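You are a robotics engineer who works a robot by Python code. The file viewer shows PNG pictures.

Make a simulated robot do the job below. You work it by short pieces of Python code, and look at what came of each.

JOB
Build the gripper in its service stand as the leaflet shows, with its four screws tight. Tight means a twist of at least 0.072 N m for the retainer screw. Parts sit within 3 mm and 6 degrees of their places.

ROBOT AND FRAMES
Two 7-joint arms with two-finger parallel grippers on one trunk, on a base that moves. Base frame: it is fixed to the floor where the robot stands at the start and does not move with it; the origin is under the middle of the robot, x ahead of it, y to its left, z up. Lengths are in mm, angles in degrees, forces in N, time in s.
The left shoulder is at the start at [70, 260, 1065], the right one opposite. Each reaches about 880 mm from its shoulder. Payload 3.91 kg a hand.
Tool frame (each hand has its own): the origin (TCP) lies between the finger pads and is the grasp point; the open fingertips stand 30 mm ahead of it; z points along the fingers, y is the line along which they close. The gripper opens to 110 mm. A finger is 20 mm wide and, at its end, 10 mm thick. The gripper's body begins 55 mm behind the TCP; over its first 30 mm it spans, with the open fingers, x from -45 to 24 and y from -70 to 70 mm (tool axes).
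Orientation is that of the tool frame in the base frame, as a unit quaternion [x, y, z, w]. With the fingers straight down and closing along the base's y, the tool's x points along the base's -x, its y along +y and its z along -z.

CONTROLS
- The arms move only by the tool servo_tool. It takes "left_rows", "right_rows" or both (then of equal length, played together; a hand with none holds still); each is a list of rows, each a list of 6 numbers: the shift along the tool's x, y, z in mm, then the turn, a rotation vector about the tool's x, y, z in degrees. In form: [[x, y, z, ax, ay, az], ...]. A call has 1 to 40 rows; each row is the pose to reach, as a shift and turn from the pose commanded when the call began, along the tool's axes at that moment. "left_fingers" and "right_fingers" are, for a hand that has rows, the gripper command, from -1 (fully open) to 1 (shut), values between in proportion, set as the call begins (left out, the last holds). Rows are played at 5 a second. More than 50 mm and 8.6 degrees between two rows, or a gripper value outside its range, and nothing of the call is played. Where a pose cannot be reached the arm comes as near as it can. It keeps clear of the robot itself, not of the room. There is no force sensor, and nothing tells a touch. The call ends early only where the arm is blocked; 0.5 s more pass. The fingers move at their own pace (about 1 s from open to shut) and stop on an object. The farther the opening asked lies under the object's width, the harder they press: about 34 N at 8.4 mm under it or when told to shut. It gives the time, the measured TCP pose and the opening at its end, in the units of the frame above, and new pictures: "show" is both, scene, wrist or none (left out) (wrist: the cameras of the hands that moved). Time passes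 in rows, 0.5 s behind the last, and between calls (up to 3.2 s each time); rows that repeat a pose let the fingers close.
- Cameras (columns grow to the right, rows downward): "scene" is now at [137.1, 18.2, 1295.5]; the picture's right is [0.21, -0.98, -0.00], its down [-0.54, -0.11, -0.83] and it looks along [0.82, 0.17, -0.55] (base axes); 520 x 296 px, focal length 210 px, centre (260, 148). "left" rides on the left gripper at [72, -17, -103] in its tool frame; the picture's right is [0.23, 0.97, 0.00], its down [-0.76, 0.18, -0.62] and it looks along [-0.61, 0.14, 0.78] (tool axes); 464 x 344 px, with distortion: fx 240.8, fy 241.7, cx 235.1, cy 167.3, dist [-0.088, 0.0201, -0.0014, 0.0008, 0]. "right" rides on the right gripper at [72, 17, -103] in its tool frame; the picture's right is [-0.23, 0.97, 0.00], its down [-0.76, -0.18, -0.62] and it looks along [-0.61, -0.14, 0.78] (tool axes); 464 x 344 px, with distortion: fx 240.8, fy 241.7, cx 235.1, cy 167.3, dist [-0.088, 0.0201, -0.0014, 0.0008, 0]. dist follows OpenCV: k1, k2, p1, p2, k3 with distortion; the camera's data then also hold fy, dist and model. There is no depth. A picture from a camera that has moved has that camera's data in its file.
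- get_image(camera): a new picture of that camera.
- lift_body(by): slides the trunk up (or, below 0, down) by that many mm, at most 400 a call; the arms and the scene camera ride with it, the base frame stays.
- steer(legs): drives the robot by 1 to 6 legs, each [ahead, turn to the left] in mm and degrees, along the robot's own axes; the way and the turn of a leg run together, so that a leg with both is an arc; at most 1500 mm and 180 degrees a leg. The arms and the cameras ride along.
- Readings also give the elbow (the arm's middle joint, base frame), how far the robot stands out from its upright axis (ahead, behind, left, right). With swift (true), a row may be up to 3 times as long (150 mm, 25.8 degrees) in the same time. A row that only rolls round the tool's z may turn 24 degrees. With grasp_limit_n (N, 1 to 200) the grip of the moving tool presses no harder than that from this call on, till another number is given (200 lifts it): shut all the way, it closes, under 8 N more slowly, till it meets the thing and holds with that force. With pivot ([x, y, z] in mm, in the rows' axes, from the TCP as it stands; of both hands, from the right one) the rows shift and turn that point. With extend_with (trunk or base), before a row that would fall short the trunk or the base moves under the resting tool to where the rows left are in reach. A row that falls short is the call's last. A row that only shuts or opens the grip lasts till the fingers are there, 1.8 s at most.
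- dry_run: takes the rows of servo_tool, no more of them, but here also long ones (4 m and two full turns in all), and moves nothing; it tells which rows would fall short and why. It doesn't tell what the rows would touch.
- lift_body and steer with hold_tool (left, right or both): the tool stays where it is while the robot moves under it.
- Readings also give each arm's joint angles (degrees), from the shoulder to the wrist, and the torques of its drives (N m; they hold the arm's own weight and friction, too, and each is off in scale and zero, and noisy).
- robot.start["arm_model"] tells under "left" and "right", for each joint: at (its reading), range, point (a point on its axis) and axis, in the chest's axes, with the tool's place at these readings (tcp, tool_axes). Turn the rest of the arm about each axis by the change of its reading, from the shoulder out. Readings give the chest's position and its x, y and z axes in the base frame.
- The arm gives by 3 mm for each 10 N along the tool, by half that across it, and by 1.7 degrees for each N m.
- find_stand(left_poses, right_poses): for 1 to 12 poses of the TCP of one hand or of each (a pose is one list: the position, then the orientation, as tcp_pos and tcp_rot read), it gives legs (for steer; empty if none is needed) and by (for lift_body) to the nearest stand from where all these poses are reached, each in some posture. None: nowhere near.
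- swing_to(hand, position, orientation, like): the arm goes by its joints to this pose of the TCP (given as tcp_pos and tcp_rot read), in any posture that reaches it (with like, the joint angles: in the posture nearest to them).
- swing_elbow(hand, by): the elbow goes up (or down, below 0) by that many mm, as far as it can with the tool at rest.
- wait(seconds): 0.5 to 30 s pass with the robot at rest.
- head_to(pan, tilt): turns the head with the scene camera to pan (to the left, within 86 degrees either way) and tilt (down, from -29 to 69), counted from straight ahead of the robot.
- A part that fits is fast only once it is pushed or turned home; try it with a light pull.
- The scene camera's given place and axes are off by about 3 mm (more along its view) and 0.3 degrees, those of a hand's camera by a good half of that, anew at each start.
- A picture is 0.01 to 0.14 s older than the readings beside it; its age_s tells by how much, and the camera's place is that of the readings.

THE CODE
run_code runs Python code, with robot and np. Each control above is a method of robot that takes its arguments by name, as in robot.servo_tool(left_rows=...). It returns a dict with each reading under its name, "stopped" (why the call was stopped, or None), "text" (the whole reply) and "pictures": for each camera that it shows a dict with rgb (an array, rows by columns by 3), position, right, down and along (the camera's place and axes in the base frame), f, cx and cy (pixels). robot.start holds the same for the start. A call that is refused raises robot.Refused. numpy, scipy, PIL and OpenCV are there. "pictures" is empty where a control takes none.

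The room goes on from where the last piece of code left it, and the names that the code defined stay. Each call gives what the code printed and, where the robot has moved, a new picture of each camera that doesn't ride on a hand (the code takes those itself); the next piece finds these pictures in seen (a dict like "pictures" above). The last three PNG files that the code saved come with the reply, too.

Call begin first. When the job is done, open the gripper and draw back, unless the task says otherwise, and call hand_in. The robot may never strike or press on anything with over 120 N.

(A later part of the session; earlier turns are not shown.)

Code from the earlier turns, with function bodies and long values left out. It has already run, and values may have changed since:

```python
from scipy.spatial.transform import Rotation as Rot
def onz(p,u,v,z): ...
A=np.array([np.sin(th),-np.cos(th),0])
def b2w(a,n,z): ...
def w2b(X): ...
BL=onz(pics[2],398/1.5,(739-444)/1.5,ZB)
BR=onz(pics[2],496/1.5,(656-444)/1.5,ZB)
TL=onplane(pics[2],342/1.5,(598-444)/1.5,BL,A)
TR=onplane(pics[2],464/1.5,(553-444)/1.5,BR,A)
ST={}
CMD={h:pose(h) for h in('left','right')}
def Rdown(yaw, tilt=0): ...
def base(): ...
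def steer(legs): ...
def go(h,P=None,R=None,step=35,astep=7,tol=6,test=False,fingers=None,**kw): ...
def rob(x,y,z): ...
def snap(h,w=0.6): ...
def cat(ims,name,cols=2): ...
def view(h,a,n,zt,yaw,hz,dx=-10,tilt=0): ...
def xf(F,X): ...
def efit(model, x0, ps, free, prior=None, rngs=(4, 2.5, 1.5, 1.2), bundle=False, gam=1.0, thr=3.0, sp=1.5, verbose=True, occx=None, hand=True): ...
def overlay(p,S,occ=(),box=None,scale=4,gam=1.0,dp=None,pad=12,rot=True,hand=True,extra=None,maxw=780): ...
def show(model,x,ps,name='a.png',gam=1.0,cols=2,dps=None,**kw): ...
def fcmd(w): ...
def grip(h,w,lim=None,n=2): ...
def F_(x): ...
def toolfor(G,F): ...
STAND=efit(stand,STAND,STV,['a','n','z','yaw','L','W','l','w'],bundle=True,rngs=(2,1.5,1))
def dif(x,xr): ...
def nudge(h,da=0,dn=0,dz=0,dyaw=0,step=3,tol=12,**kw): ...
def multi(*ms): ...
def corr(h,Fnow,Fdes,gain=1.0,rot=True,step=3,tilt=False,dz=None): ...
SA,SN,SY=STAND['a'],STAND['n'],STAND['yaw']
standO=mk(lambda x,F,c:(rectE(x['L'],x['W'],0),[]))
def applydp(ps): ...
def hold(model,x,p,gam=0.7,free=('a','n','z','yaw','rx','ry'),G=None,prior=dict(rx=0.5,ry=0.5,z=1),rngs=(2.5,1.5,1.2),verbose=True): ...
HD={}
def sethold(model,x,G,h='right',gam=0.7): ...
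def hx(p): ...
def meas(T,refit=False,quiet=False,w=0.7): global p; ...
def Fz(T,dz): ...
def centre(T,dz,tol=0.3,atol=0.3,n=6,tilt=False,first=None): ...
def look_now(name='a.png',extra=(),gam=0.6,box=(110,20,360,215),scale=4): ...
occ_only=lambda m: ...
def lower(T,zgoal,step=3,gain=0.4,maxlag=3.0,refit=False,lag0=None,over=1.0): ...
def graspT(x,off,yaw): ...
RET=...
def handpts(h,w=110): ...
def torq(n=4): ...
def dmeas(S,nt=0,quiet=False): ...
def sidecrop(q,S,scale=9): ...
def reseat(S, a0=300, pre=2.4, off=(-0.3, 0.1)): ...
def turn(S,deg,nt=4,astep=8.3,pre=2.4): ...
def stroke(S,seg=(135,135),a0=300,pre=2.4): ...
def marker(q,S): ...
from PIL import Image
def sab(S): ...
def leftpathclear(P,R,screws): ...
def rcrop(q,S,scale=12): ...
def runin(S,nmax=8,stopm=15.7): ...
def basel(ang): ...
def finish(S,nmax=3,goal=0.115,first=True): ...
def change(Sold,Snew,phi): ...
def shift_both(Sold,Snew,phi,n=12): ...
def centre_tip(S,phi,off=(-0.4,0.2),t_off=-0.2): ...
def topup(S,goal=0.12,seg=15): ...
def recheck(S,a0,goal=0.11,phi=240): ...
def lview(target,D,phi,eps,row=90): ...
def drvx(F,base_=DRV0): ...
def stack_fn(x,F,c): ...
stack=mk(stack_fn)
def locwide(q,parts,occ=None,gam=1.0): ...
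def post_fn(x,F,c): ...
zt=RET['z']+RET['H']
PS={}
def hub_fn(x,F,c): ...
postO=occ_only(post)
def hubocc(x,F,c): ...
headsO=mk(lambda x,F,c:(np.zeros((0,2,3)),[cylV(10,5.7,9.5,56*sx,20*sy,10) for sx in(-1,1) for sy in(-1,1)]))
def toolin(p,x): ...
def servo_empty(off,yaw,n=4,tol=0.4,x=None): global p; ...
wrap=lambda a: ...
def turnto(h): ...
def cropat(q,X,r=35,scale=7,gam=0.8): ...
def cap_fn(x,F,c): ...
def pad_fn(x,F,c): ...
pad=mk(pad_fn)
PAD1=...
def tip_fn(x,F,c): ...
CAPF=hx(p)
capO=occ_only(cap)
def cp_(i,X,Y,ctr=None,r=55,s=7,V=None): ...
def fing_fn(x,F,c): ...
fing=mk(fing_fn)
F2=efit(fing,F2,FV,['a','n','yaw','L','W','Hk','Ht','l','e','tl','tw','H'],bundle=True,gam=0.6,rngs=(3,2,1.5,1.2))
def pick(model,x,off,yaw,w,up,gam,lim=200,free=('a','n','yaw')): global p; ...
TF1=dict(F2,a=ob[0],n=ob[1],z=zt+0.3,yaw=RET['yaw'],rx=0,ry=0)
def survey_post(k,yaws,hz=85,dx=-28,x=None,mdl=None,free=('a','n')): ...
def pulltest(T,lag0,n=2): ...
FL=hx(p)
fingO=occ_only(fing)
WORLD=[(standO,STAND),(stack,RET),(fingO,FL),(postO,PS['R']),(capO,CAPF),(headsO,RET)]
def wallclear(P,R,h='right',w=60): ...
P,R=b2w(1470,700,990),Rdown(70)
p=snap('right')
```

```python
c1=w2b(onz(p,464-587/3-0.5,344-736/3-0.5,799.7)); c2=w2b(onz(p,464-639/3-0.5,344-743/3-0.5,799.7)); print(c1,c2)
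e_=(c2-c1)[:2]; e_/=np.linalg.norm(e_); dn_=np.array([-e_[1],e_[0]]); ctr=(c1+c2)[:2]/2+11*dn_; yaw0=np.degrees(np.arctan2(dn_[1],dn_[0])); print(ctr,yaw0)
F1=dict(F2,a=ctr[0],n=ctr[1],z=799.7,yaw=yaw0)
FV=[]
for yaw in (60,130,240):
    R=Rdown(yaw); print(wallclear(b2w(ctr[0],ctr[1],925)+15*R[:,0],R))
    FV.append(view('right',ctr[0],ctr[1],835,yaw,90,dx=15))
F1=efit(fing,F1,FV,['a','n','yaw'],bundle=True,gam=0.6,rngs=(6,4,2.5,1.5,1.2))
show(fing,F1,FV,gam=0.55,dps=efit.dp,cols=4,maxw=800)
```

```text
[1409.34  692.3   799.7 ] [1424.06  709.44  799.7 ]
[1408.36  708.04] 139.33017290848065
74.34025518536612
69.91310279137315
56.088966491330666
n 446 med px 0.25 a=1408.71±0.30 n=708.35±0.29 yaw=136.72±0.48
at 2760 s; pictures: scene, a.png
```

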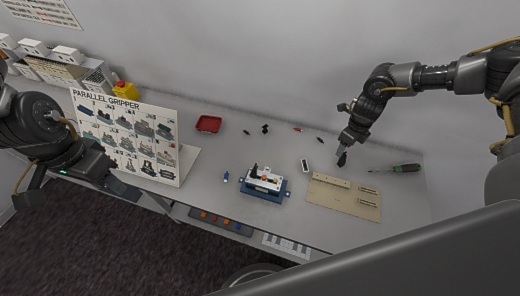

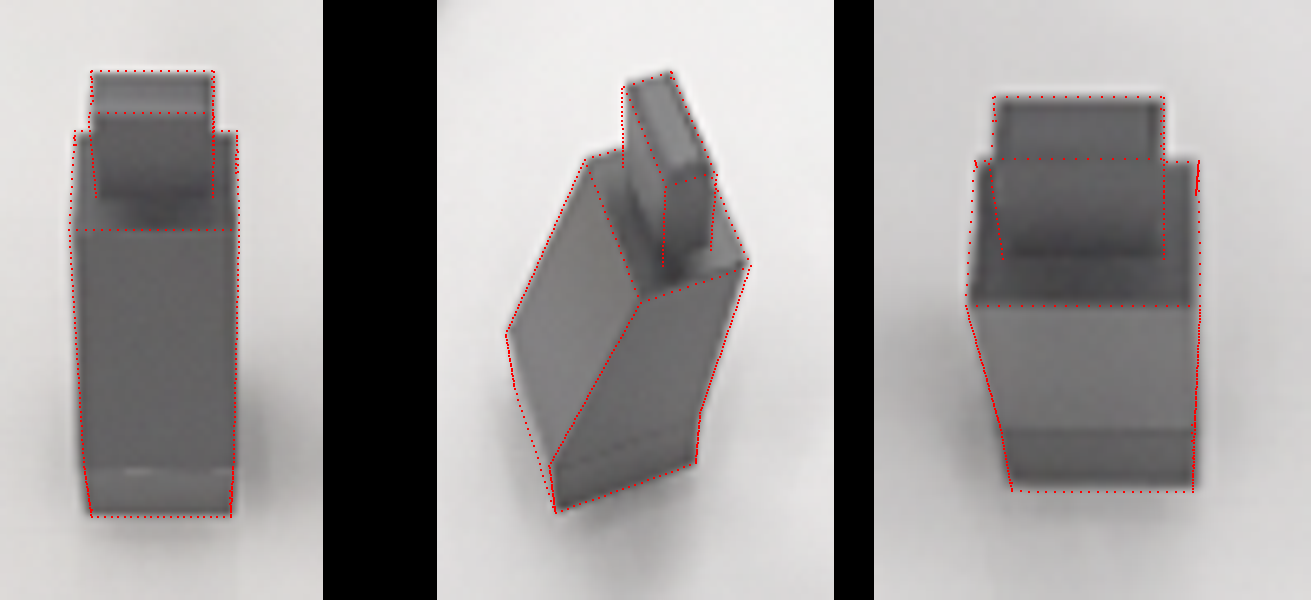

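```python
print(wallclear(*graspT(F1,(3,0,50),90)))
x2=pick(fing,F1,(3,0,50),90,42,75,0.6)
print(grip('right',0,lim=200,n=4))
p=snap('right'); x3,G=hold(fing,x2,p,gam=0.8,prior=dict(rx=0.4,ry=0.4,z=0.7))
ims=[overlay(p,*fing(x3,p),box=(180,50,300,200),scale=5,gam=0.55)]
nudge('right',dz=50,step=8)
p=snap('right'); x4,G2=hold(fing,x3,p,gam=0.8,G=G,prior=dict(rx=0.4,ry=0.4,z=0.3))
ims.append(overlay(p,*fing(x4,p),box=(180,50,300,200),scale=5,gam=0.55))
cat(ims,'a.png'); sethold(fing,x4,G2,gam=0.8)
```

```text
48.460551465946764
n 136 med px 0.25 a=1408.46±0.16 n=707.19±0.16 yaw=135.13±1.06
n 233 med px 0.34 a=1408.46±0.09 n=708.22±0.10 yaw=136.93±0.50
e [-0.39  0.02 -0.78]
20.8
n 172 med px 0.14 a=1407.59±0.22 n=706.36±0.30 z=799.53±0.49 yaw=133.14±0.70 rx=0.12±0.20 ry=0.10±0.17
in hand (array([-2.81, -0.61, 49.81]), array([0.02, 0.01, 1.68])) 20.8
n 159 med px 0.18 a=1408.37±0.21 n=706.33±0.26 z=849.45±0.28 yaw=133.05±0.74 rx=0.38±0.21 ry=0.16±0.15
in hand (array([-2.83, -0.69, 49.81]), array([ 0.24, -0.03,  1.81])) 20.7
at 2770 s; pictures: scene, a.png
```

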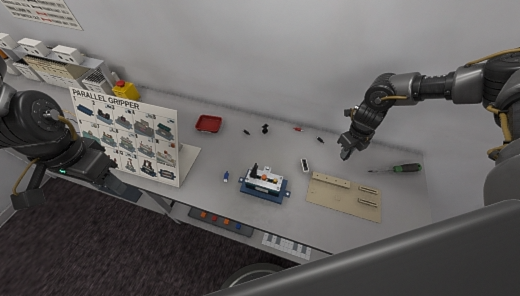

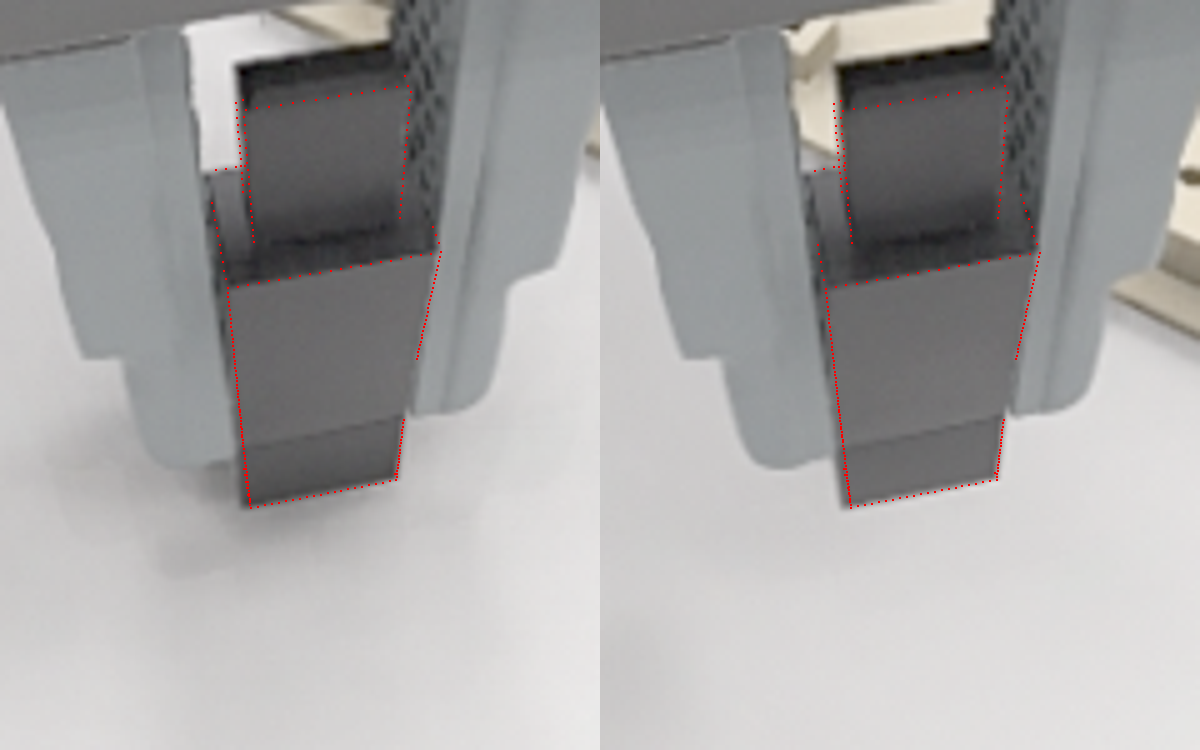

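```python
Rg=Rot.from_euler('xyz',[0.0,0.0,0.5],degrees=True).as_matrix()@np.diag([1,-1,-1.])
HD['G']=(np.array([-2.8,-0.25,49.8]),Rg)
go('right',b2w(1400,690,1020),CMD['right'][1])
go('right',b2w(1230,530,1020),Rdown(260))
ps=survey_post('R',(270,180,130),hz=75)
```

```text
locwide 470 0.14 [ 0.6 -0.1 -0.7]
locwide 499 0.11 [ 0.8  0.9 -0.6]
locwide 476 0.13 [ 1.   0.3 -0.1]
n 1443 med px 0.14 a=1144.93±0.11 n=514.27±0.08 z=862.80±0.24 yaw=0.98±0.07
(array([-0.26, -0.35, -0.03]), array([0.  , 0.  , 0.01]))
n 112 med px 0.46 a=1185.22±0.13 n=514.72±0.13
R [40.29 -0.24  5.7 ]
at 2782 s; pictures: scene, a.png
```

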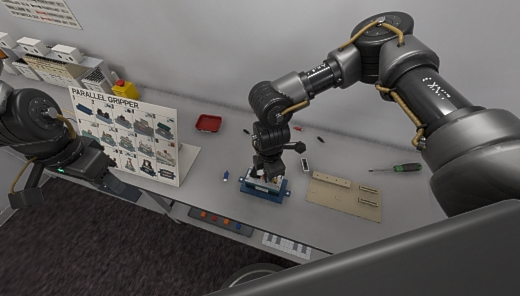

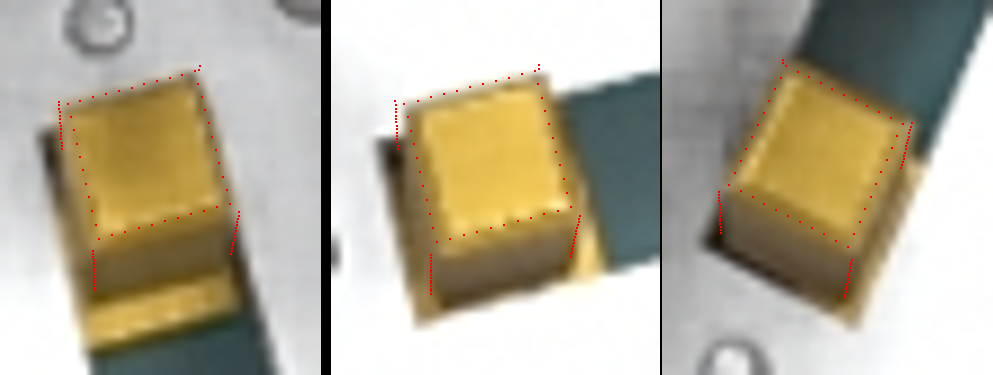

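```python
TF2=dict(F1,a=PS['R']['a']-0.3,n=PS['R']['n']+0.1,z=zt+0.3,yaw=RET['yaw']+180,rx=0,ry=0)
P,R=toolfor(HD['G'],Fz(TF2,45))
go('right',b2w(1200,500,985),Rdown(200)); go('right',P+b2w(8,0,15),R); go('right',P,R); meas(TF2)
corr('right',F_(hx(p)),Fz(TF2,21),1.0,step=8,tilt=True)
d,e,lag=centre(TF2,18,tol=0.3,atol=0.8)
look_now(box=(150,30,330,200),scale=5.5,gam=0.8)
lag00=lag[2]
d,e,lag=lower(TF2,10,step=1.8,gain=0.5,maxlag=2.4)
```

```text
d [-0.98  1.86 44.25] e [-0.22  0.17  0.06] lag [ 0.9 -2.  -0.8] J [23.31, 0.19, 6.0, 1.64] n 438 0.16 sh 0.7 
d [ 0.13 -0.38 22.04] e [-0.08 -0.19  0.05] lag [ 0.9 -1.7  0.3] J [23.39, 0.4, 5.39, 1.45] n 455 0.21 sh 0.5 
d [ 0.98  0.78 17.91] e [-0.06 -0.2   0.03] lag [-0.1 -2.5  0.2] J [22.85, 0.35, 5.37, 1.77] n 447 0.20 sh 0.5 
d [ 0.27  0.31 17.83] e [-0.04 -0.17  0.02] lag [-0.1 -2.6  0.1] J [22.63, 0.04, 5.48, 2.04] n 452 0.20 sh 0.6 
d [ 0.37  0.32 17.94] e [-0.04 -0.17  0.02] lag [-0.4 -2.8  0.1] J [22.57, 0.61, 5.35, 1.55] n 451 0.21 sh 0.6 
d [-0.31 -1.08 18.5 ] e [-0.05 -0.13  0.02] lag [ 0.  -1.6  0.6] J [22.87, -0.33, 5.57, 0.79] n 457 0.21 sh 0.5 
d [-0.36 -0.21 18.4 ] e [-0.11 -0.18  0.09] lag [ 0.3 -1.8  0.8] J [22.23, 0.41, 4.87, 1.27] n 452 0.23 sh 0.5 
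d [ 0.45  0.01 17.81] e [-0.07 -0.14  0.03] lag [-0.3 -1.8  0.5] J [22.9, 0.37, 5.72, 1.2] n 452 0.20 sh 0.4 
d [ 0.62 -0.13 15.7 ] e [-0.09 -0.21  0.06] lag [-0.6 -1.7  0.2] J [23.18, -0.44, 4.93, 1.6] n 452 0.20 sh 0.4 
d [ 0.63  0.7  14.22] e [-0.11 -0.19  0.05] lag [-0.9 -2.5  0.5] J [22.79, -0.7, 5.15, 1.03] n 446 0.17 sh 0.6 
d [ 0.21 -0.26 11.74] e [-0.1  -0.15  0.03] lag [-0.9 -1.9 -0.2] J [23.39, -0.73, 5.19, 1.51] n 452 0.18 sh 0.2 
d [ 0.09 -0.31 10.51] e [-0.1  -0.19  0.04] lag [-0.8 -1.7  0.4] J [23.6, -0.25, 5.36, 1.07] n 453 0.20 sh 0.7 
d [-0.21 -0.42  9.14] e [ 0.02 -0.08 -0.42] lag [-0.7 -1.3  0.2] J [22.83, -0.59, 5.06, 1.4] n 458 0.26 sh 0.5 
lag0 0.5
at 2804 s; pictures: scene, a.png
```

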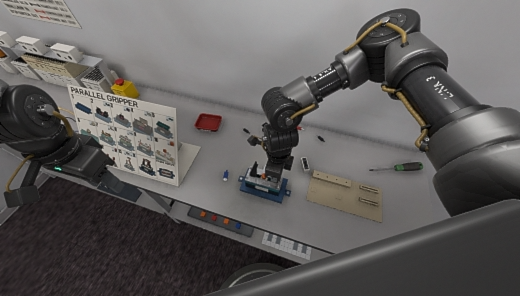

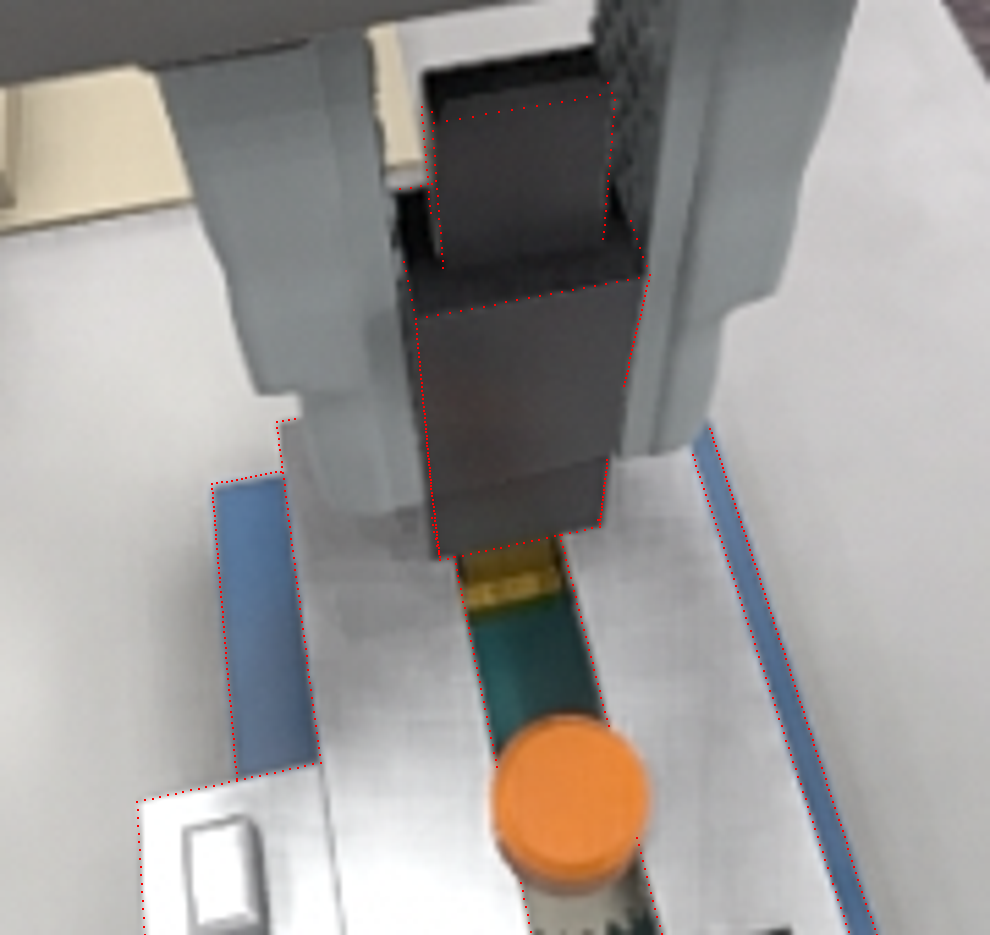

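```python
d,e,lag=lower(TF2,-3,step=2,gain=0.4,maxlag=3.0,lag0=0.3)
nudge('right',dz=-3,step=1.5); d,e,lag=meas(TF2)
if d[2]<2:
    pulltest(TF2,0.3)
    FR=hx(p)
    grip('right',40,lim=200,n=3)
    nudge('right',dz=75,step=8)
    WORLD=[(standO,STAND),(stack,RET),(fingO,FL),(fingO,FR),(capO,CAPF),(headsO,RET)]
    HD['model']=None
    grip('right',90)
    ps=[view('right',SA,SN,930,y,70,dx=5) for y in (270,180,90)]
    for q in ps: locwide(q,WORLD)
    X=efit(multi(*([WORLD[0]]+WORLD[2:]),(stack,None)),RET,ps,['a','n','z','yaw','rx','ry'],bundle=True,gam=1.0,rngs=(2,1.5,1.2)); applydp(ps); print(dif(X,RET)); RET.update(a=X['a'],n=X['n'],yaw=X['yaw'])
    for x,o in((FL,FR),(FR,FL)):
        x.update(efit(fing,dict(x,rx=0,ry=0),ps,['a','n','z','yaw','rx','ry'],gam=0.7,rngs=(2,1.2),occx=fing(o,ps[0])[1],prior=dict(rx=1,ry=1,z=1))); print(F_(RET)[1].T@(F_(x)[0]-F_(RET)[0]))
    cat([overlay(q,*multi((standO,STAND),(stack,RET),(fing,FL),(fing,FR))({},q),box=(120,0,360,200),scale=2.6,gam=0.7) for q in ps],'a.png',3)
```

```text
d [-0.3   0.46  7.14] e [-0.06 -0.21  0.05] lag [-0.4 -2.1  0.2] J [23.55, 0.18, 5.5, 1.98] n 456 0.19 sh 0.4 
d [-0.05  0.38  6.05] e [-0.09 -0.22  0.04] lag [-0.5 -2.3  1.2] J [23.55, 0.04, 5.04, 1.38] n 457 0.21 sh 0.6 
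d [0.25 0.25 3.81] e [-0.02 -0.16  0.01] lag [-0.8 -2.2  0.9] J [23.32, -0.29, 4.9, 2.1] n 460 0.22 sh 1.1 
d [0.23 0.9  1.11] e [-0.05 -0.19 -0.  ] lag [-0.9 -3.   0.2] J [22.91, 0.24, 4.97, 1.56] n 461 0.26 sh 0.7 
d [ 0.17 -0.05  0.27] e [-0.06 -0.2   0.  ] lag [-0.9 -2.4  1.4] J [21.88, 0.42, 4.16, 1.49] n 465 0.29 sh 0.9 
d [ 0.14 -0.03  0.21] e [-0.19 -0.18  0.  ] lag [-1.  -2.5  3.3] J [19.43, 0.6, 2.88, 1.47] n 467 0.23 sh 1.0 
lag0 0.3
d [0.12 0.   0.14] e [-0.28 -0.11  0.02] lag [-1.  -2.7  6.2] J [18.1, -0.05, 2.77, 1.14] n 462 0.23 sh 0.7 
d [-0.05 -0.05  0.09] e [-0.08 -0.13  0.02] lag [-0.8 -2.4  0.3] J [22.68, 0.22, 4.98, 1.74] n 465 0.22 sh 0.8 
d [ 0.04 -0.05  0.44] e [ 0.02 -0.1   0.04] lag [-0.9 -2.3 -0.4] J [23.64, -0.5, 5.85, 1.82] n 464 0.22 sh 0.8 
d [ 0.27 -0.19  0.74] e [0.04 0.   0.11] lag [-1.2 -2.2 -1.1] J [25.14, -0.39, 6.32, 1.56] n 458 0.23 sh 0.4 
d [ 0.84 -0.25  0.4 ] e [-0.11 -0.15  0.02] lag [-1.7 -2.3  3.1] J [20.53, 0.36, 4.25, 1.34] n 462 0.30 sh 0.6 
locwide 436 0.14 [-0.6  0.  -0.2]
locwide 499 0.13 [-0.2 -1.  -0.4]
locwide 440 0.11 [-0.5 -0.8 -0.3]
n 1373 med px 0.11 a=1144.90±0.14 n=514.57±0.08 z=862.65±0.28 yaw=1.00±0.07 rx=-0.28±0.39 ry=0.01±0.28
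(array([-0.02,  0.3 , -0.18]), array([-0.28,  0.01,  0.02]))
n 459 med px 0.24 a=1104.65±0.16 n=514.91±0.13 z=868.82±0.21 yaw=0.02±0.46 rx=0.33±0.15 ry=-0.22±0.14
[-40.24   1.04   5.99]
n 472 med px 0.24 a=1183.60±0.16 n=515.78±0.16 z=868.65±0.18 yaw=-179.13±0.44 rx=-1.02±0.17 ry=-0.03±0.14
[38.71  0.53  5.82]
at 2834 s; pictures: scene, a.png
```

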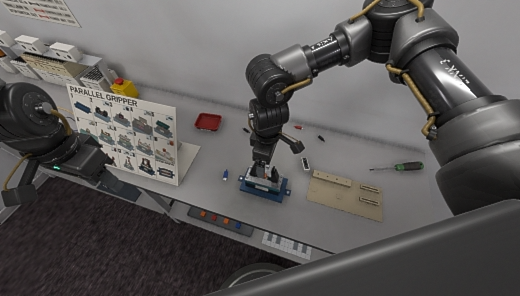

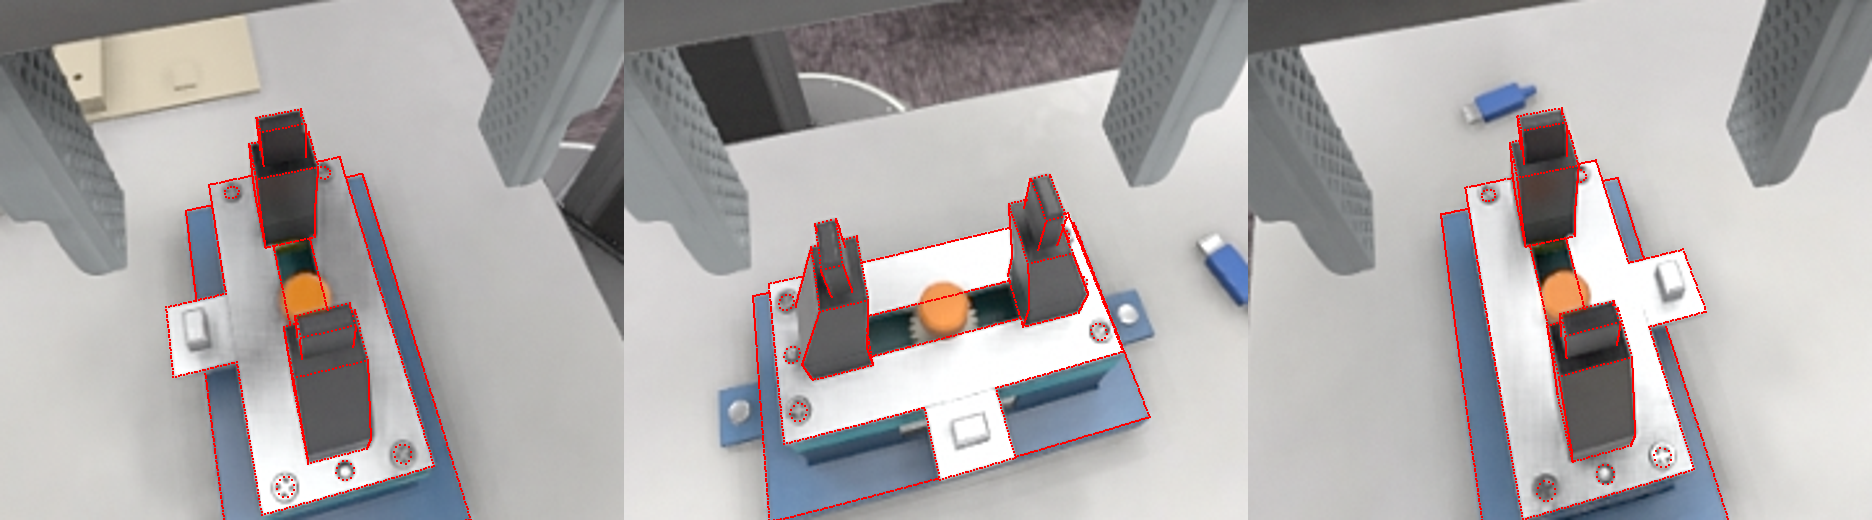

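```python
P,R=CMD['right']; go('right',P+[0,0,60],R)
go('right',rob(520,-330,1190),Rdown(150))
turnto(180); steer([[base()[0]-926,0]])
print(w2b(CMD['right'][0]),w2b(np.array(ST['right_elbow'])),w2b(CMD['left'][0]),ST['chest position'])
go('right',b2w(350,385,1130),Rdown(240),fingers=fcmd(60))
go('right',b2w(340,385,1000),Rdown(270))
p=snap('right'); print(ST['right_joint angles'],w2b(np.array(ST['right_elbow'])))
Image.fromarray(p['rgb']).resize((1392,1032),Image.BICUBIC).rotate(180).save('r.png')
```

```text
base a,n,heading(from +a toward bench) [1292.9   75.8  179.1] [826.3, -999.3, 125.4]
base a,n,heading(from +a toward bench) [920.7  80.3 179.3] [609.2, -695.3, 125.6]
[ 406.18  414.1  1190.  ] [ 596.26  561.72 1504.  ] [ 517.07 -161.44 1137.2 ] [609.8, -694.5, 1332.9]
[100.2, 29.1, -126.3, 83.8, -59.8, 12.3, -35.5] [ 512.23  508.3  1374.  ]
at 2848 s; pictures: scene, r.png
```

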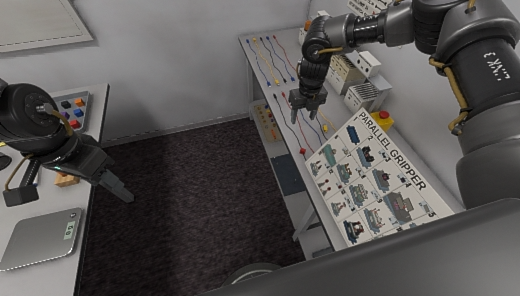

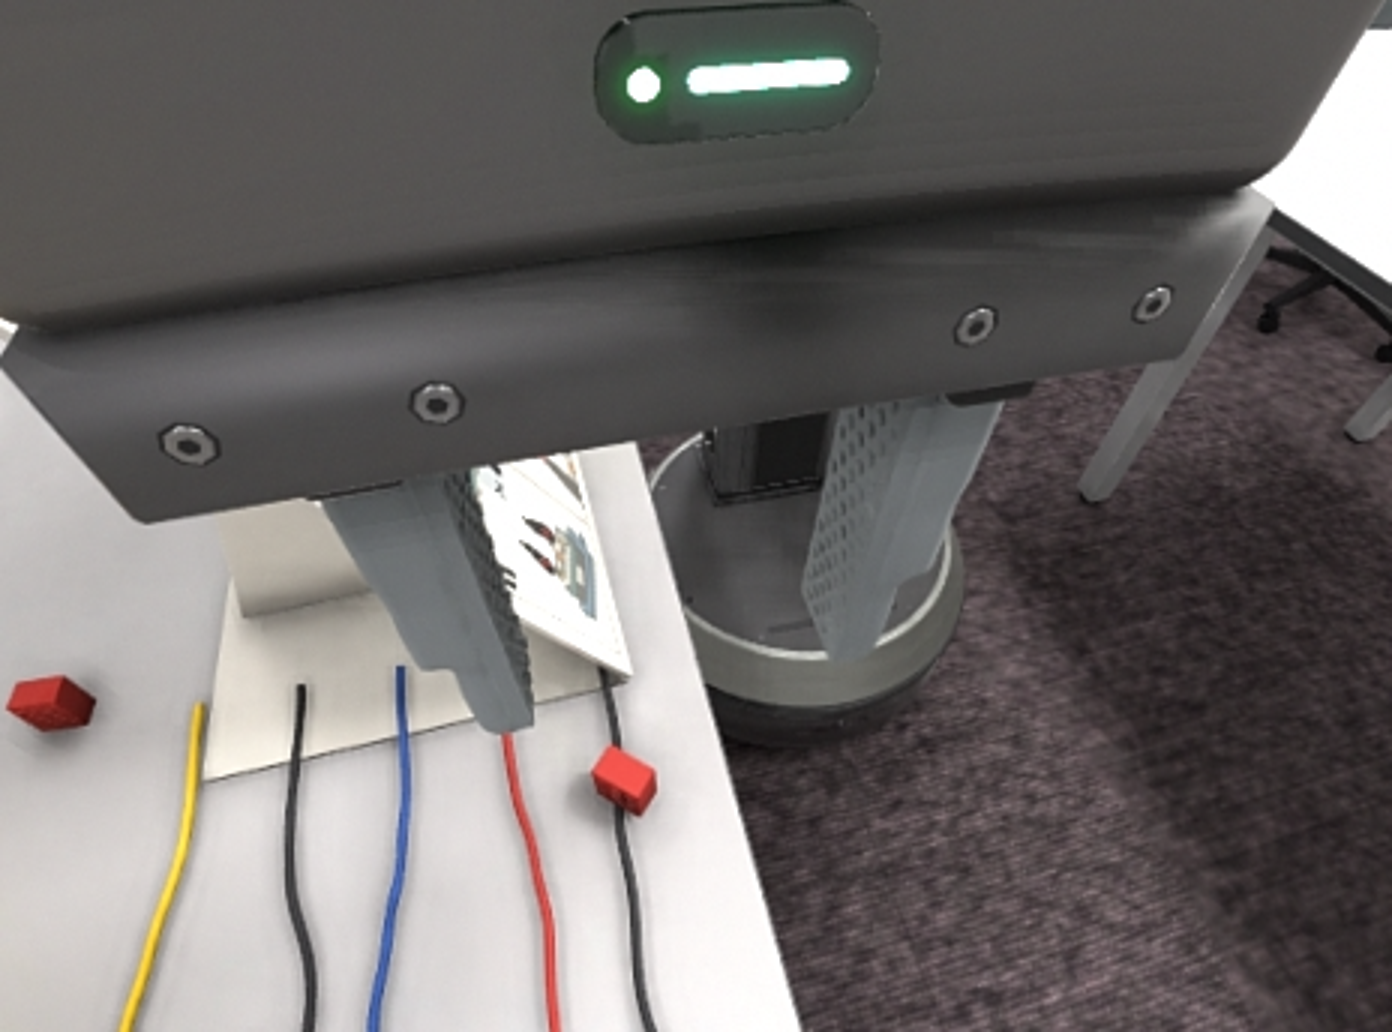

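```python
from scipy.spatial import cKDTree
_u,_v=np.meshgrid(np.linspace(0,1,110),np.linspace(0,1,80))
LPTS=(BL*((1-_u)*(1-_v))[...,None]+BR*(_u*(1-_v))[...,None]+TL*((1-_u)*_v)[...,None]+TR*(_u*_v)[...,None]).reshape(-1,3)
def handdense(w):
    g=lambda a,b,n:np.linspace(a,b,n)
    pts=[(x,t*y,z) for x in(-10,10) for t in(-1,1) for y in(w/2,w/2+15) for z in g(30,-55,8)]
    pts+=[(x,y,z) for x in g(-45,24,6) for y in g(-70,70,11) for z in g(-55,-125,5)]
    pts+=[(x,17+y,z) for x in g(45,100,4) for y in g(-25,25,4) for z in g(-88,-135,4)]
    pts+=[(58*np.cos(t),58*np.sin(t),z) for t in np.arange(20)*np.pi/10 for z in g(-125,-300,10)]
    return np.array(pts,float)
LT=cKDTree(LPTS)
def leafclear(P,R,w=50): return round(float(LT.query(xf((P,R),handdense(w)))[0].min()),1)
c=w2b(onz(p,464-625/3,344-772/3,820)); print(c)
PV2=[]
for yaw,dx in ((270,10),(320,10),(215,10)):
    R=Rdown(yaw); P=b2w(c[0],c[1],815+75)+dx*R[:,0]-12*A; cl=leafclear(P,R,60); print(yaw,cl)
    if cl>14: go('right',P+[0,0,0],R,step=20); PV2.append(snap('right'))
best=None
for y0 in range(0,180,20):
    x=efit(pad,dict(PAD1,a=c[0],n=c[1],yaw=y0),PV2,['a','n','yaw'],rngs=(6,4,2.5,1.5),verbose=False)
    if best is None or efit.med<best[0]: best=(efit.med,x)
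PAD2=efit(pad,best[1],PV2,['a','n','z','yaw','rx','ry'] if False else ['a','n','z','yaw'],bundle=True,rngs=(2.5,1.5,1.2))
show(pad,PAD2,PV2,dps=efit.dp,cols=3,maxw=600,pad=18)
```

```text
[376.35 401.07 820.  ]
270 30.4
320 62.1
215 27.6
n 278 med px 0.22 a=374.88±0.39 n=401.25±0.30 z=800.09±0.75 yaw=137.94±0.62
at 2857 s; pictures: scene, a.png
```

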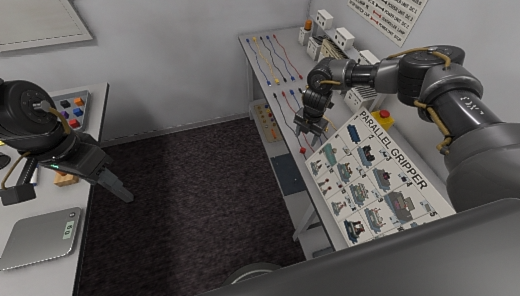

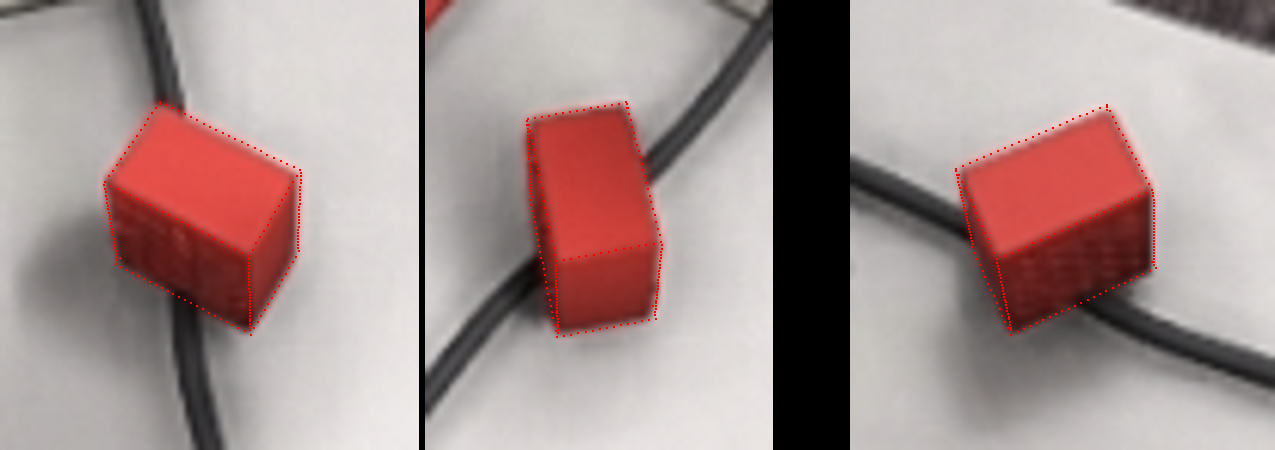

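```python
PAD2.update(l=14.1,w=21.9,H=24,z=799.8)
P,R=graspT(PAD2,(0,0,37),180); print([leafclear(P+[0,0,k],R,34) for k in (0,20,45)])
go('right',CMD['right'][0]-10*A,Rdown(270))
x2=pick(pad,PAD2,(0,0,37),180,32,40,1.0)
print(grip('right',0,lim=25,n=4))
p=snap('right'); x3,G=hold(pad,x2,p,gam=1.0,prior=dict(rx=0.3,ry=0.3,z=0.5))
ims=[overlay(p,*pad(x3,p),box=(190,60,290,160),scale=7,gam=0.8)]
nudge('right',dz=40,step=8)
p=snap('right'); x4,G2=hold(pad,x3,p,gam=1.0,G=G,prior=dict(rx=0.3,ry=0.3,z=0.3))
ims.append(overlay(p,*pad(x4,p),box=(190,60,290,160),scale=7,gam=0.8))
cat(ims,'a.png'); sethold(pad,x4,G2,gam=1.0)
```

```text
[27.0, 34.2, 43.7]
n 104 med px 0.28 a=375.02±0.14 n=401.60±0.13 yaw=138.88±0.87
n 127 med px 0.30 a=375.14±0.12 n=402.43±0.11 yaw=136.69±0.65
e [-0.21  0.47  0.72]
13.1
n 45 med px 0.17 a=375.25±0.41 n=402.28±0.35 z=799.91±0.46 yaw=140.47±2.17 rx=0.05±0.28 ry=-0.00±0.30
in hand (array([-0.98, -0.25, 37.89]), array([-0.3 , -0.09, 88.47])) 13.1
n 44 med px 0.20 a=376.08±0.45 n=402.86±0.34 z=839.23±0.29 yaw=140.23±2.32 rx=-0.00±0.28 ry=0.01±0.30
in hand (array([-0.98, -0.25, 37.85]), array([-0.25, -0.09, 88.73])) 13.1
at 2869 s; pictures: scene, a.png
```

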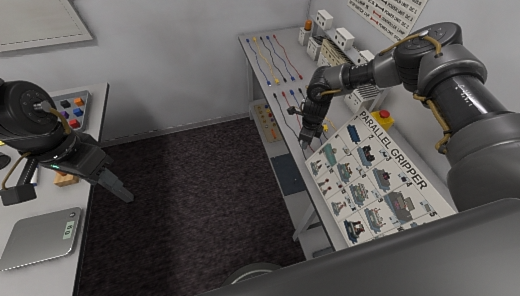

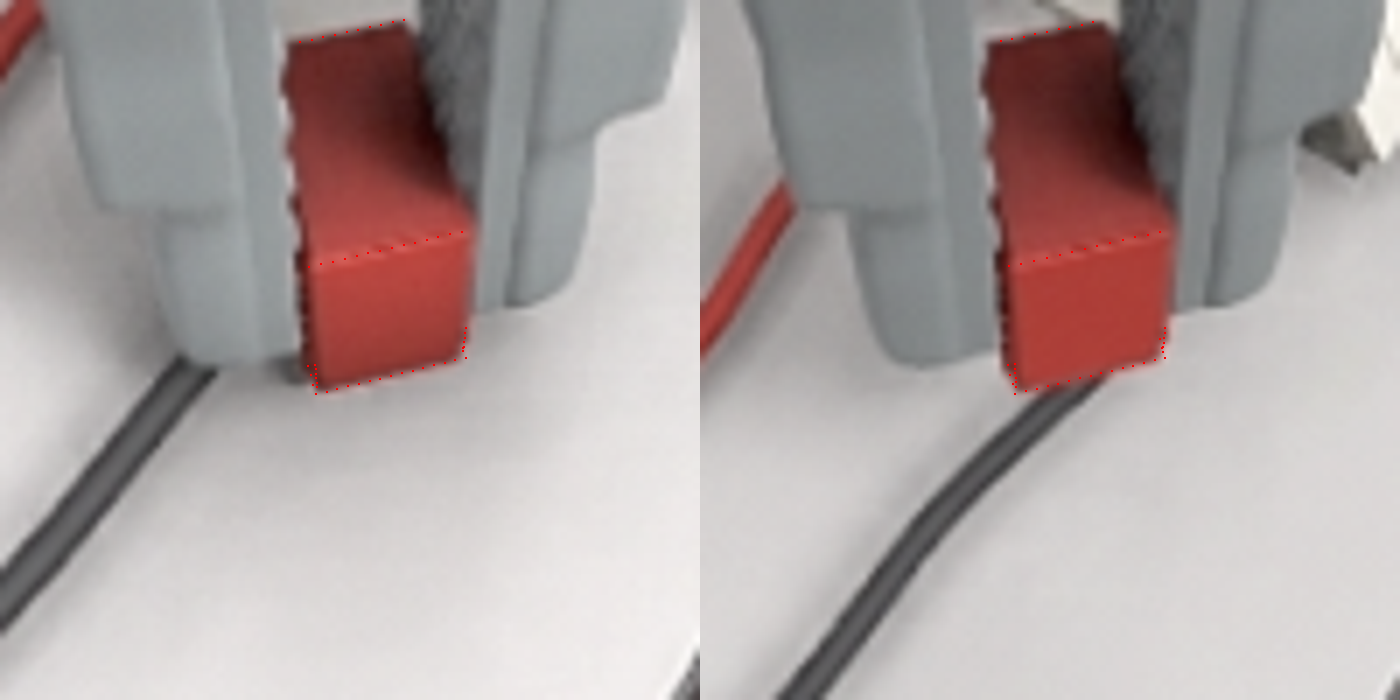

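```python
Rg=Rot.from_euler('xyz',[-0.1,-0.1,89.6],degrees=True).as_matrix()
print(np.round(G2[1],3))
go('right',b2w(360,390,1000),CMD['right'][1]); go('right',b2w(360,390,1190),Rdown(300))
go('right',rob(520,-330,1190),Rdown(250))
turnto(90)
go('right',b2w(SA+20,SN+10,1080),Rdown(180))
p=snap('right')
cat([overlay(p,*multi(*WORLD,(fing,FL),(fing,FR),(pad,hx(p)))({},p),box=(120,0,360,200),scale=4,gam=0.7)],'a.png')
```

```text
[[ 0.02  1.    0.  ]
 [ 1.   -0.02  0.  ]
 [ 0.    0.   -1.  ]]
base a,n,heading(from +a toward bench) [920.3  80.7  89.5] [609.3, -696.5, 35.7]
at 2881 s; pictures: scene, a.png
```

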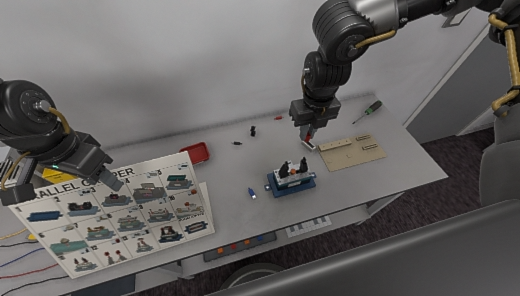

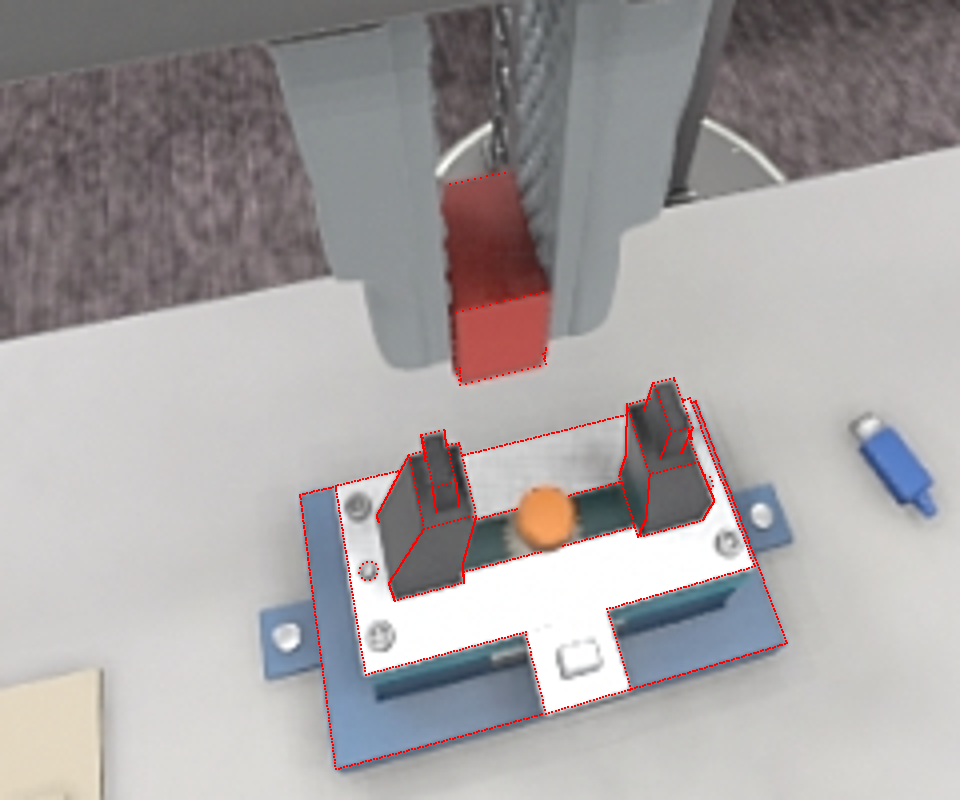

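```python
HD['G']=(np.array([-0.8,-0.15,37.85]),Rot.from_euler('xyz',[-0.2,-0.1,89.7],degrees=True).as_matrix()@np.diag([1,-1,-1.]))
def survey_f(x,yaws=(90,270,180)):
    global WORLD
    t=w2b(xf(F_(x),[9,0,81.5]))
    ps=[view('right',t[0],t[1],t[2],y,56,dx=-22) for y in yaws]
    W0=[w for w in WORLD if w[1] is not FL and w[1] is not FR]+[(fingO,FL),(fingO,FR)]
    for q in ps: locwide(q,W0,HD['model'](hx(q),q)[1] if HD.get('model') else None,gam=0.7)
    X=efit(multi(*[w for w in W0 if w[1] is not RET or w[0] is not stack],(stack,None)),RET,ps,['a','n','z','yaw'],bundle=True,gam=0.7,rngs=(2,1.5,1.2)); applydp(ps); print(dif(X,RET)); RET.update(a=X['a'],n=X['n'],yaw=X['yaw'])
    for y,o in ((FL,FR),(FR,FL)):
        W1=[w for w in WORLD if w[1] is not y]
        y.update(efit(multi(*W1,(fing,None)),y,ps,['a','n','z','yaw','rx','ry'],bundle=True,gam=0.7,rngs=(2,1.2),prior=dict(rx=1,ry=1,z=0.5))); applydp(ps)
        print(F_(RET)[1].T@(F_(y)[0]-F_(RET)[0]),'tang',F_(RET)[1].T@(xf(F_(y),[9,0,81.5])-F_(RET)[0]))
    cat([overlay(q,*fing(x,q),scale=None,maxw=700,pad=8,gam=0.6) for q in ps],'a.png',4)
    return ps
WORLD=[(standO,STAND),(stack,RET),(fing,FL),(fing,FR),(capO,CAPF),(headsO,RET)]
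ps=survey_f(FR)
```

```text
locwide 390 0.12 [ 0.3 -0.7 -0.5]
locwide 363 0.1 [ 0.5 -0.4 -0.5]
locwide 425 0.1 [ 0.2 -0.3  0.5]
n 1174 med px 0.11 a=1145.01±0.14 n=514.56±0.08 z=862.98±0.31 yaw=1.02±0.08
(array([ 0.1 , -0.01,  0.15]), array([0.  , 0.  , 0.01]))
n 1782 med px 0.13 a=1104.19±0.34 n=514.75±0.23 z=868.71±0.46 yaw=1.14±0.78 rx=-0.16±0.24 ry=0.12±0.26
[-40.8    0.91   5.88] tang [-31.63   1.16  87.36]
n 1760 med px 0.13 a=1183.37±0.18 n=515.91±0.16 z=868.58±0.28 yaw=-179.08±0.53 rx=-0.98±0.18 ry=-0.26±0.15
[38.39  0.67  5.75] tang [29.76 -0.71 87.28]
at 2896 s; pictures: scene, a.png
```

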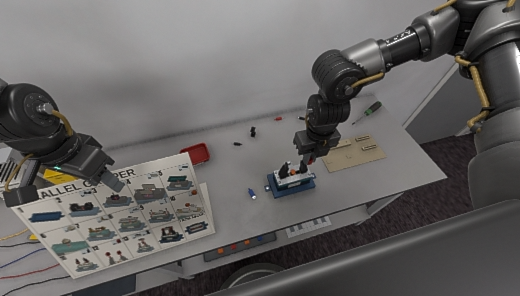

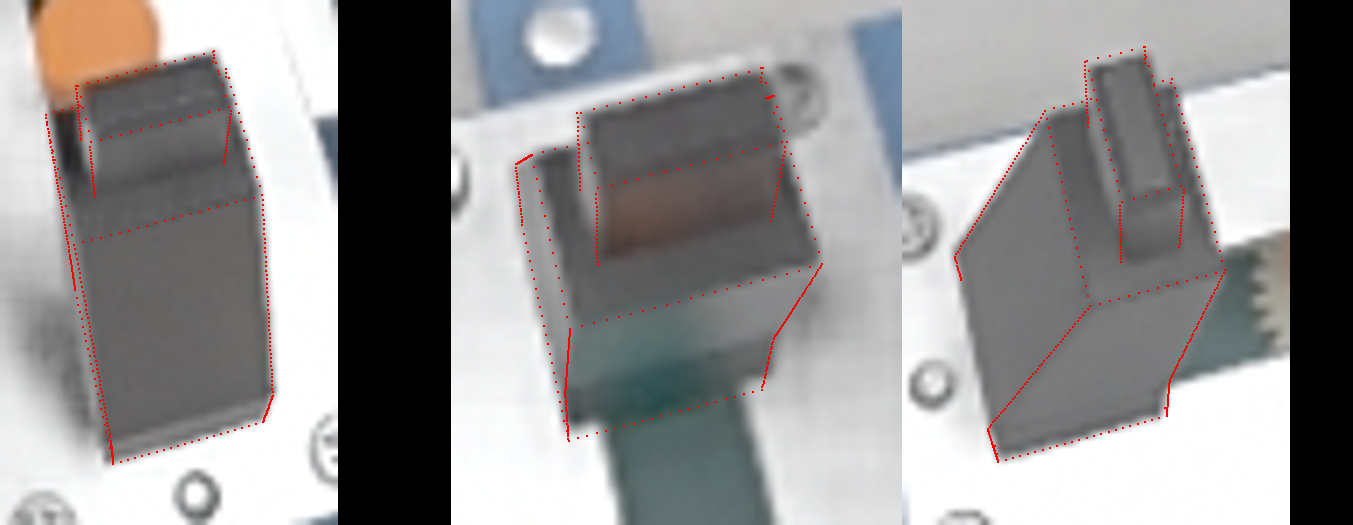

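```python
def padtarget(x,yaw):
    t=w2b(xf(F_(x),[9,0,79])); return dict(HD['x'],a=t[0],n=t[1],z=x['z']+62,yaw=yaw,rx=0,ry=0)
TP2=padtarget(FR,FR['yaw']+180)
P,R=toolfor(HD['G'],Fz(TP2,34)); go('right',P,R,step=10); meas(TP2)
corr('right',F_(hx(p)),Fz(TP2,25),1.0,step=6,tilt=True)
d,e,lag=centre(TP2,22,tol=0.3,atol=0.8)
look_now(box=(160,30,320,180),scale=6,gam=0.7)
lag00=lag[2]
d,e,lag=lower(TP2,13,step=1.6,gain=0.5,maxlag=2.2)
```

```text
d [-0.47  0.26 34.18] e [ 0.31  0.01 -0.13] lag [-0.5  0.   0.2] J [22.02, -0.7, 5.14, 0.45] n 690 0.19 sh 0.3 
d [ 1.03 -0.54 24.55] e [-0.22  0.22 -0.11] lag [ 0.7 -0.3 -0.3] J [21.2, -0.91, 5.27, 0.69] n 704 0.21 sh 0.5 
d [ 0.02 -0.1  22.14] e [-0.3   0.25 -0.09] lag [ 0.8 -0.4 -0.1] J [22.14, -0.45, 4.62, 1.18] n 707 0.18 sh 0.5 
d [-1.09  0.4  20.61] e [-0.16  0.16  0.39] lag [-0.4 -0.  -0.1] J [21.43, -0.97, 5.1, 0.98] n 710 0.18 sh 0.9 
d [-0.06  0.35 19.35] e [-0.28  0.18 -0.02] lag [0.1 0.2 0.3] J [21.74, -0.43, 5.43, 0.34] n 706 0.16 sh 0.6 
d [-0.18 -0.06 16.77] e [-0.23  0.18 -0.01] lag [-0.1 -0.1 -0.7] J [22.02, -0.67, 5.05, 0.59] n 714 0.17 sh 0.4 
d [ 0.54 -0.06 15.23] e [-0.27  0.17  0.01] lag [ 0.6 -0.1 -0.6] J [21.6, -0.6, 5.32, 0.56] n 698 0.20 sh 0.2 
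d [ 0.14  0.03 14.04] e [-0.33  0.18 -0.02] lag [ 0.4  0.  -0.2] J [21.47, -0.72, 5.48, 0.76] n 692 0.20 sh 0.7 
d [ 0.17  0.17 12.69] e [-0.32  0.21 -0.03] lag [ 0.6  0.2 -0.2] J [21.87, -0.47, 5.1, 1.16] n 703 0.20 sh 0.5 
lag0 -0.1
at 2907 s; pictures: scene, a.png
```

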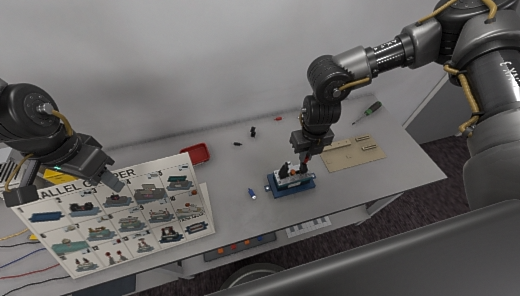

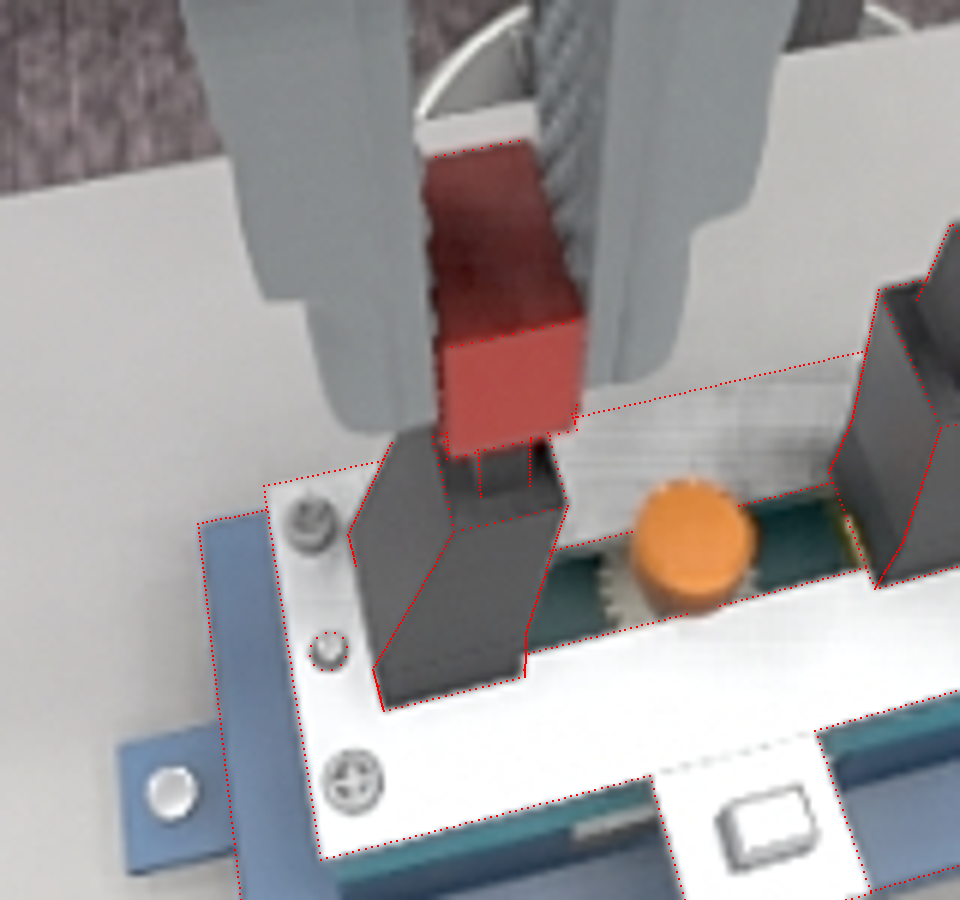

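```python
TP2['n']+=0.3
d,e,lag=lower(TP2,-3,step=2,gain=0.4,maxlag=3.0,lag0=-0.1)
nudge('right',dz=-2.5,step=1.5); d,e,lag=meas(TP2)
look_now(box=(160,30,320,180),scale=6,gam=0.7)
if d[2]<2:
    pulltest(TP2,-0.1)
    PR_=hx(p)
    grip('right',32,lim=200,n=3)
    nudge('right',dz=45,step=8)
    HD['model']=None
    WORLD=[(standO,STAND),(stack,RET),(fing,FL),(fing,FR),(capO,CAPF),(headsO,RET),(occ_only(pad),PR_)]
    p=snap('right'); locwide(p,WORLD,gam=0.7)
    cat([overlay(p,*multi(*WORLD,(pad,PR_))({},p),box=(130,0,350,180),scale=4.5,gam=0.7)],'b.png')
```

```text
d [ 0.23  0.06 10.71] e [-0.27  0.19 -0.05] lag [ 0.7  0.3 -0.2] J [21.95, -0.11, 5.06, 1.23] n 698 0.20 sh 0.4 
d [0.16 0.19 9.45] e [-0.3   0.18 -0.04] lag [0.7 0.5 0.5] J [22.06, -0.71, 5.02, 1.01] n 704 0.19 sh 0.5 
d [-0.14 -0.44  6.8 ] e [-0.33  0.18 -0.04] lag [ 0.5 -0.1 -0.1] J [22.29, -0.49, 5.18, 1.13] n 717 0.19 sh 0.3 
d [-0.15 -0.2   4.35] e [-0.27  0.17 -0.  ] lag [ 0.4 -0.  -0.6] J [21.98, -0.89, 5.17, 0.56] n 713 0.20 sh 0.4 
d [0.13 0.36 3.52] e [-0.3   0.23 -0.05] lag [0.6 0.5 0.6] J [21.78, -0.17, 4.94, 0.81] n 720 0.23 sh 0.6 
d [-0.01  0.31  1.82] e [-0.19  0.17 -0.02] lag [0.5 0.5 0.9] J [22.63, -1.15, 5.88, 1.15] n 721 0.21 sh 0.8 
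d [-0.05  0.43  0.56] e [-0.21  0.17 -0.03] lag [0.5 0.7 1.6] J [20.61, -0.61, 4.61, 0.67] n 713 0.18 sh 0.9 
d [-0.22  0.14  0.55] e [ 0.03  0.04 -0.11] lag [0.2 0.4 3.6] J [18.01, -0.74, 3.68, 0.55] n 717 0.18 sh 0.4 
lag0 -0.1
d [-0.42 -0.09  0.64] e [ 0.17  0.01 -0.08] lag [-0.   0.1  6.2] J [15.74, -1.48, 3.18, 1.23] n 719 0.19 sh 0.7 
d [-0.28 -0.57  0.92] e [-0.16  0.24 -0.1 ] lag [ 0.3 -0.1  0.2] J [21.88, -0.5, 5.19, 1.31] n 729 0.21 sh 0.5 
d [-0.43 -0.34  1.67] e [-0.21  0.17 -0.09] lag [ 0.1  0.1 -0.1] J [21.3, -1.11, 5.11, 1.08] n 720 0.19 sh 0.6 
d [-0.02 -1.23  3.26] e [-0.17  0.18 -0.05] lag [ 0.5 -0.8  0.5] J [21.72, -0.53, 5.11, 0.9] n 717 0.23 sh 0.5 
d [ 0.04 -0.48  0.6 ] e [-0.08  0.18 -0.04] lag [ 0.5 -0.1  2.4] J [19.77, -0.67, 4.15, 0.73] n 718 0.20 sh 0.5 
locwide 640 0.2 [-0.3 -1.6 -0. ]
at 2930 s; pictures: scene, a.png, b.png
```

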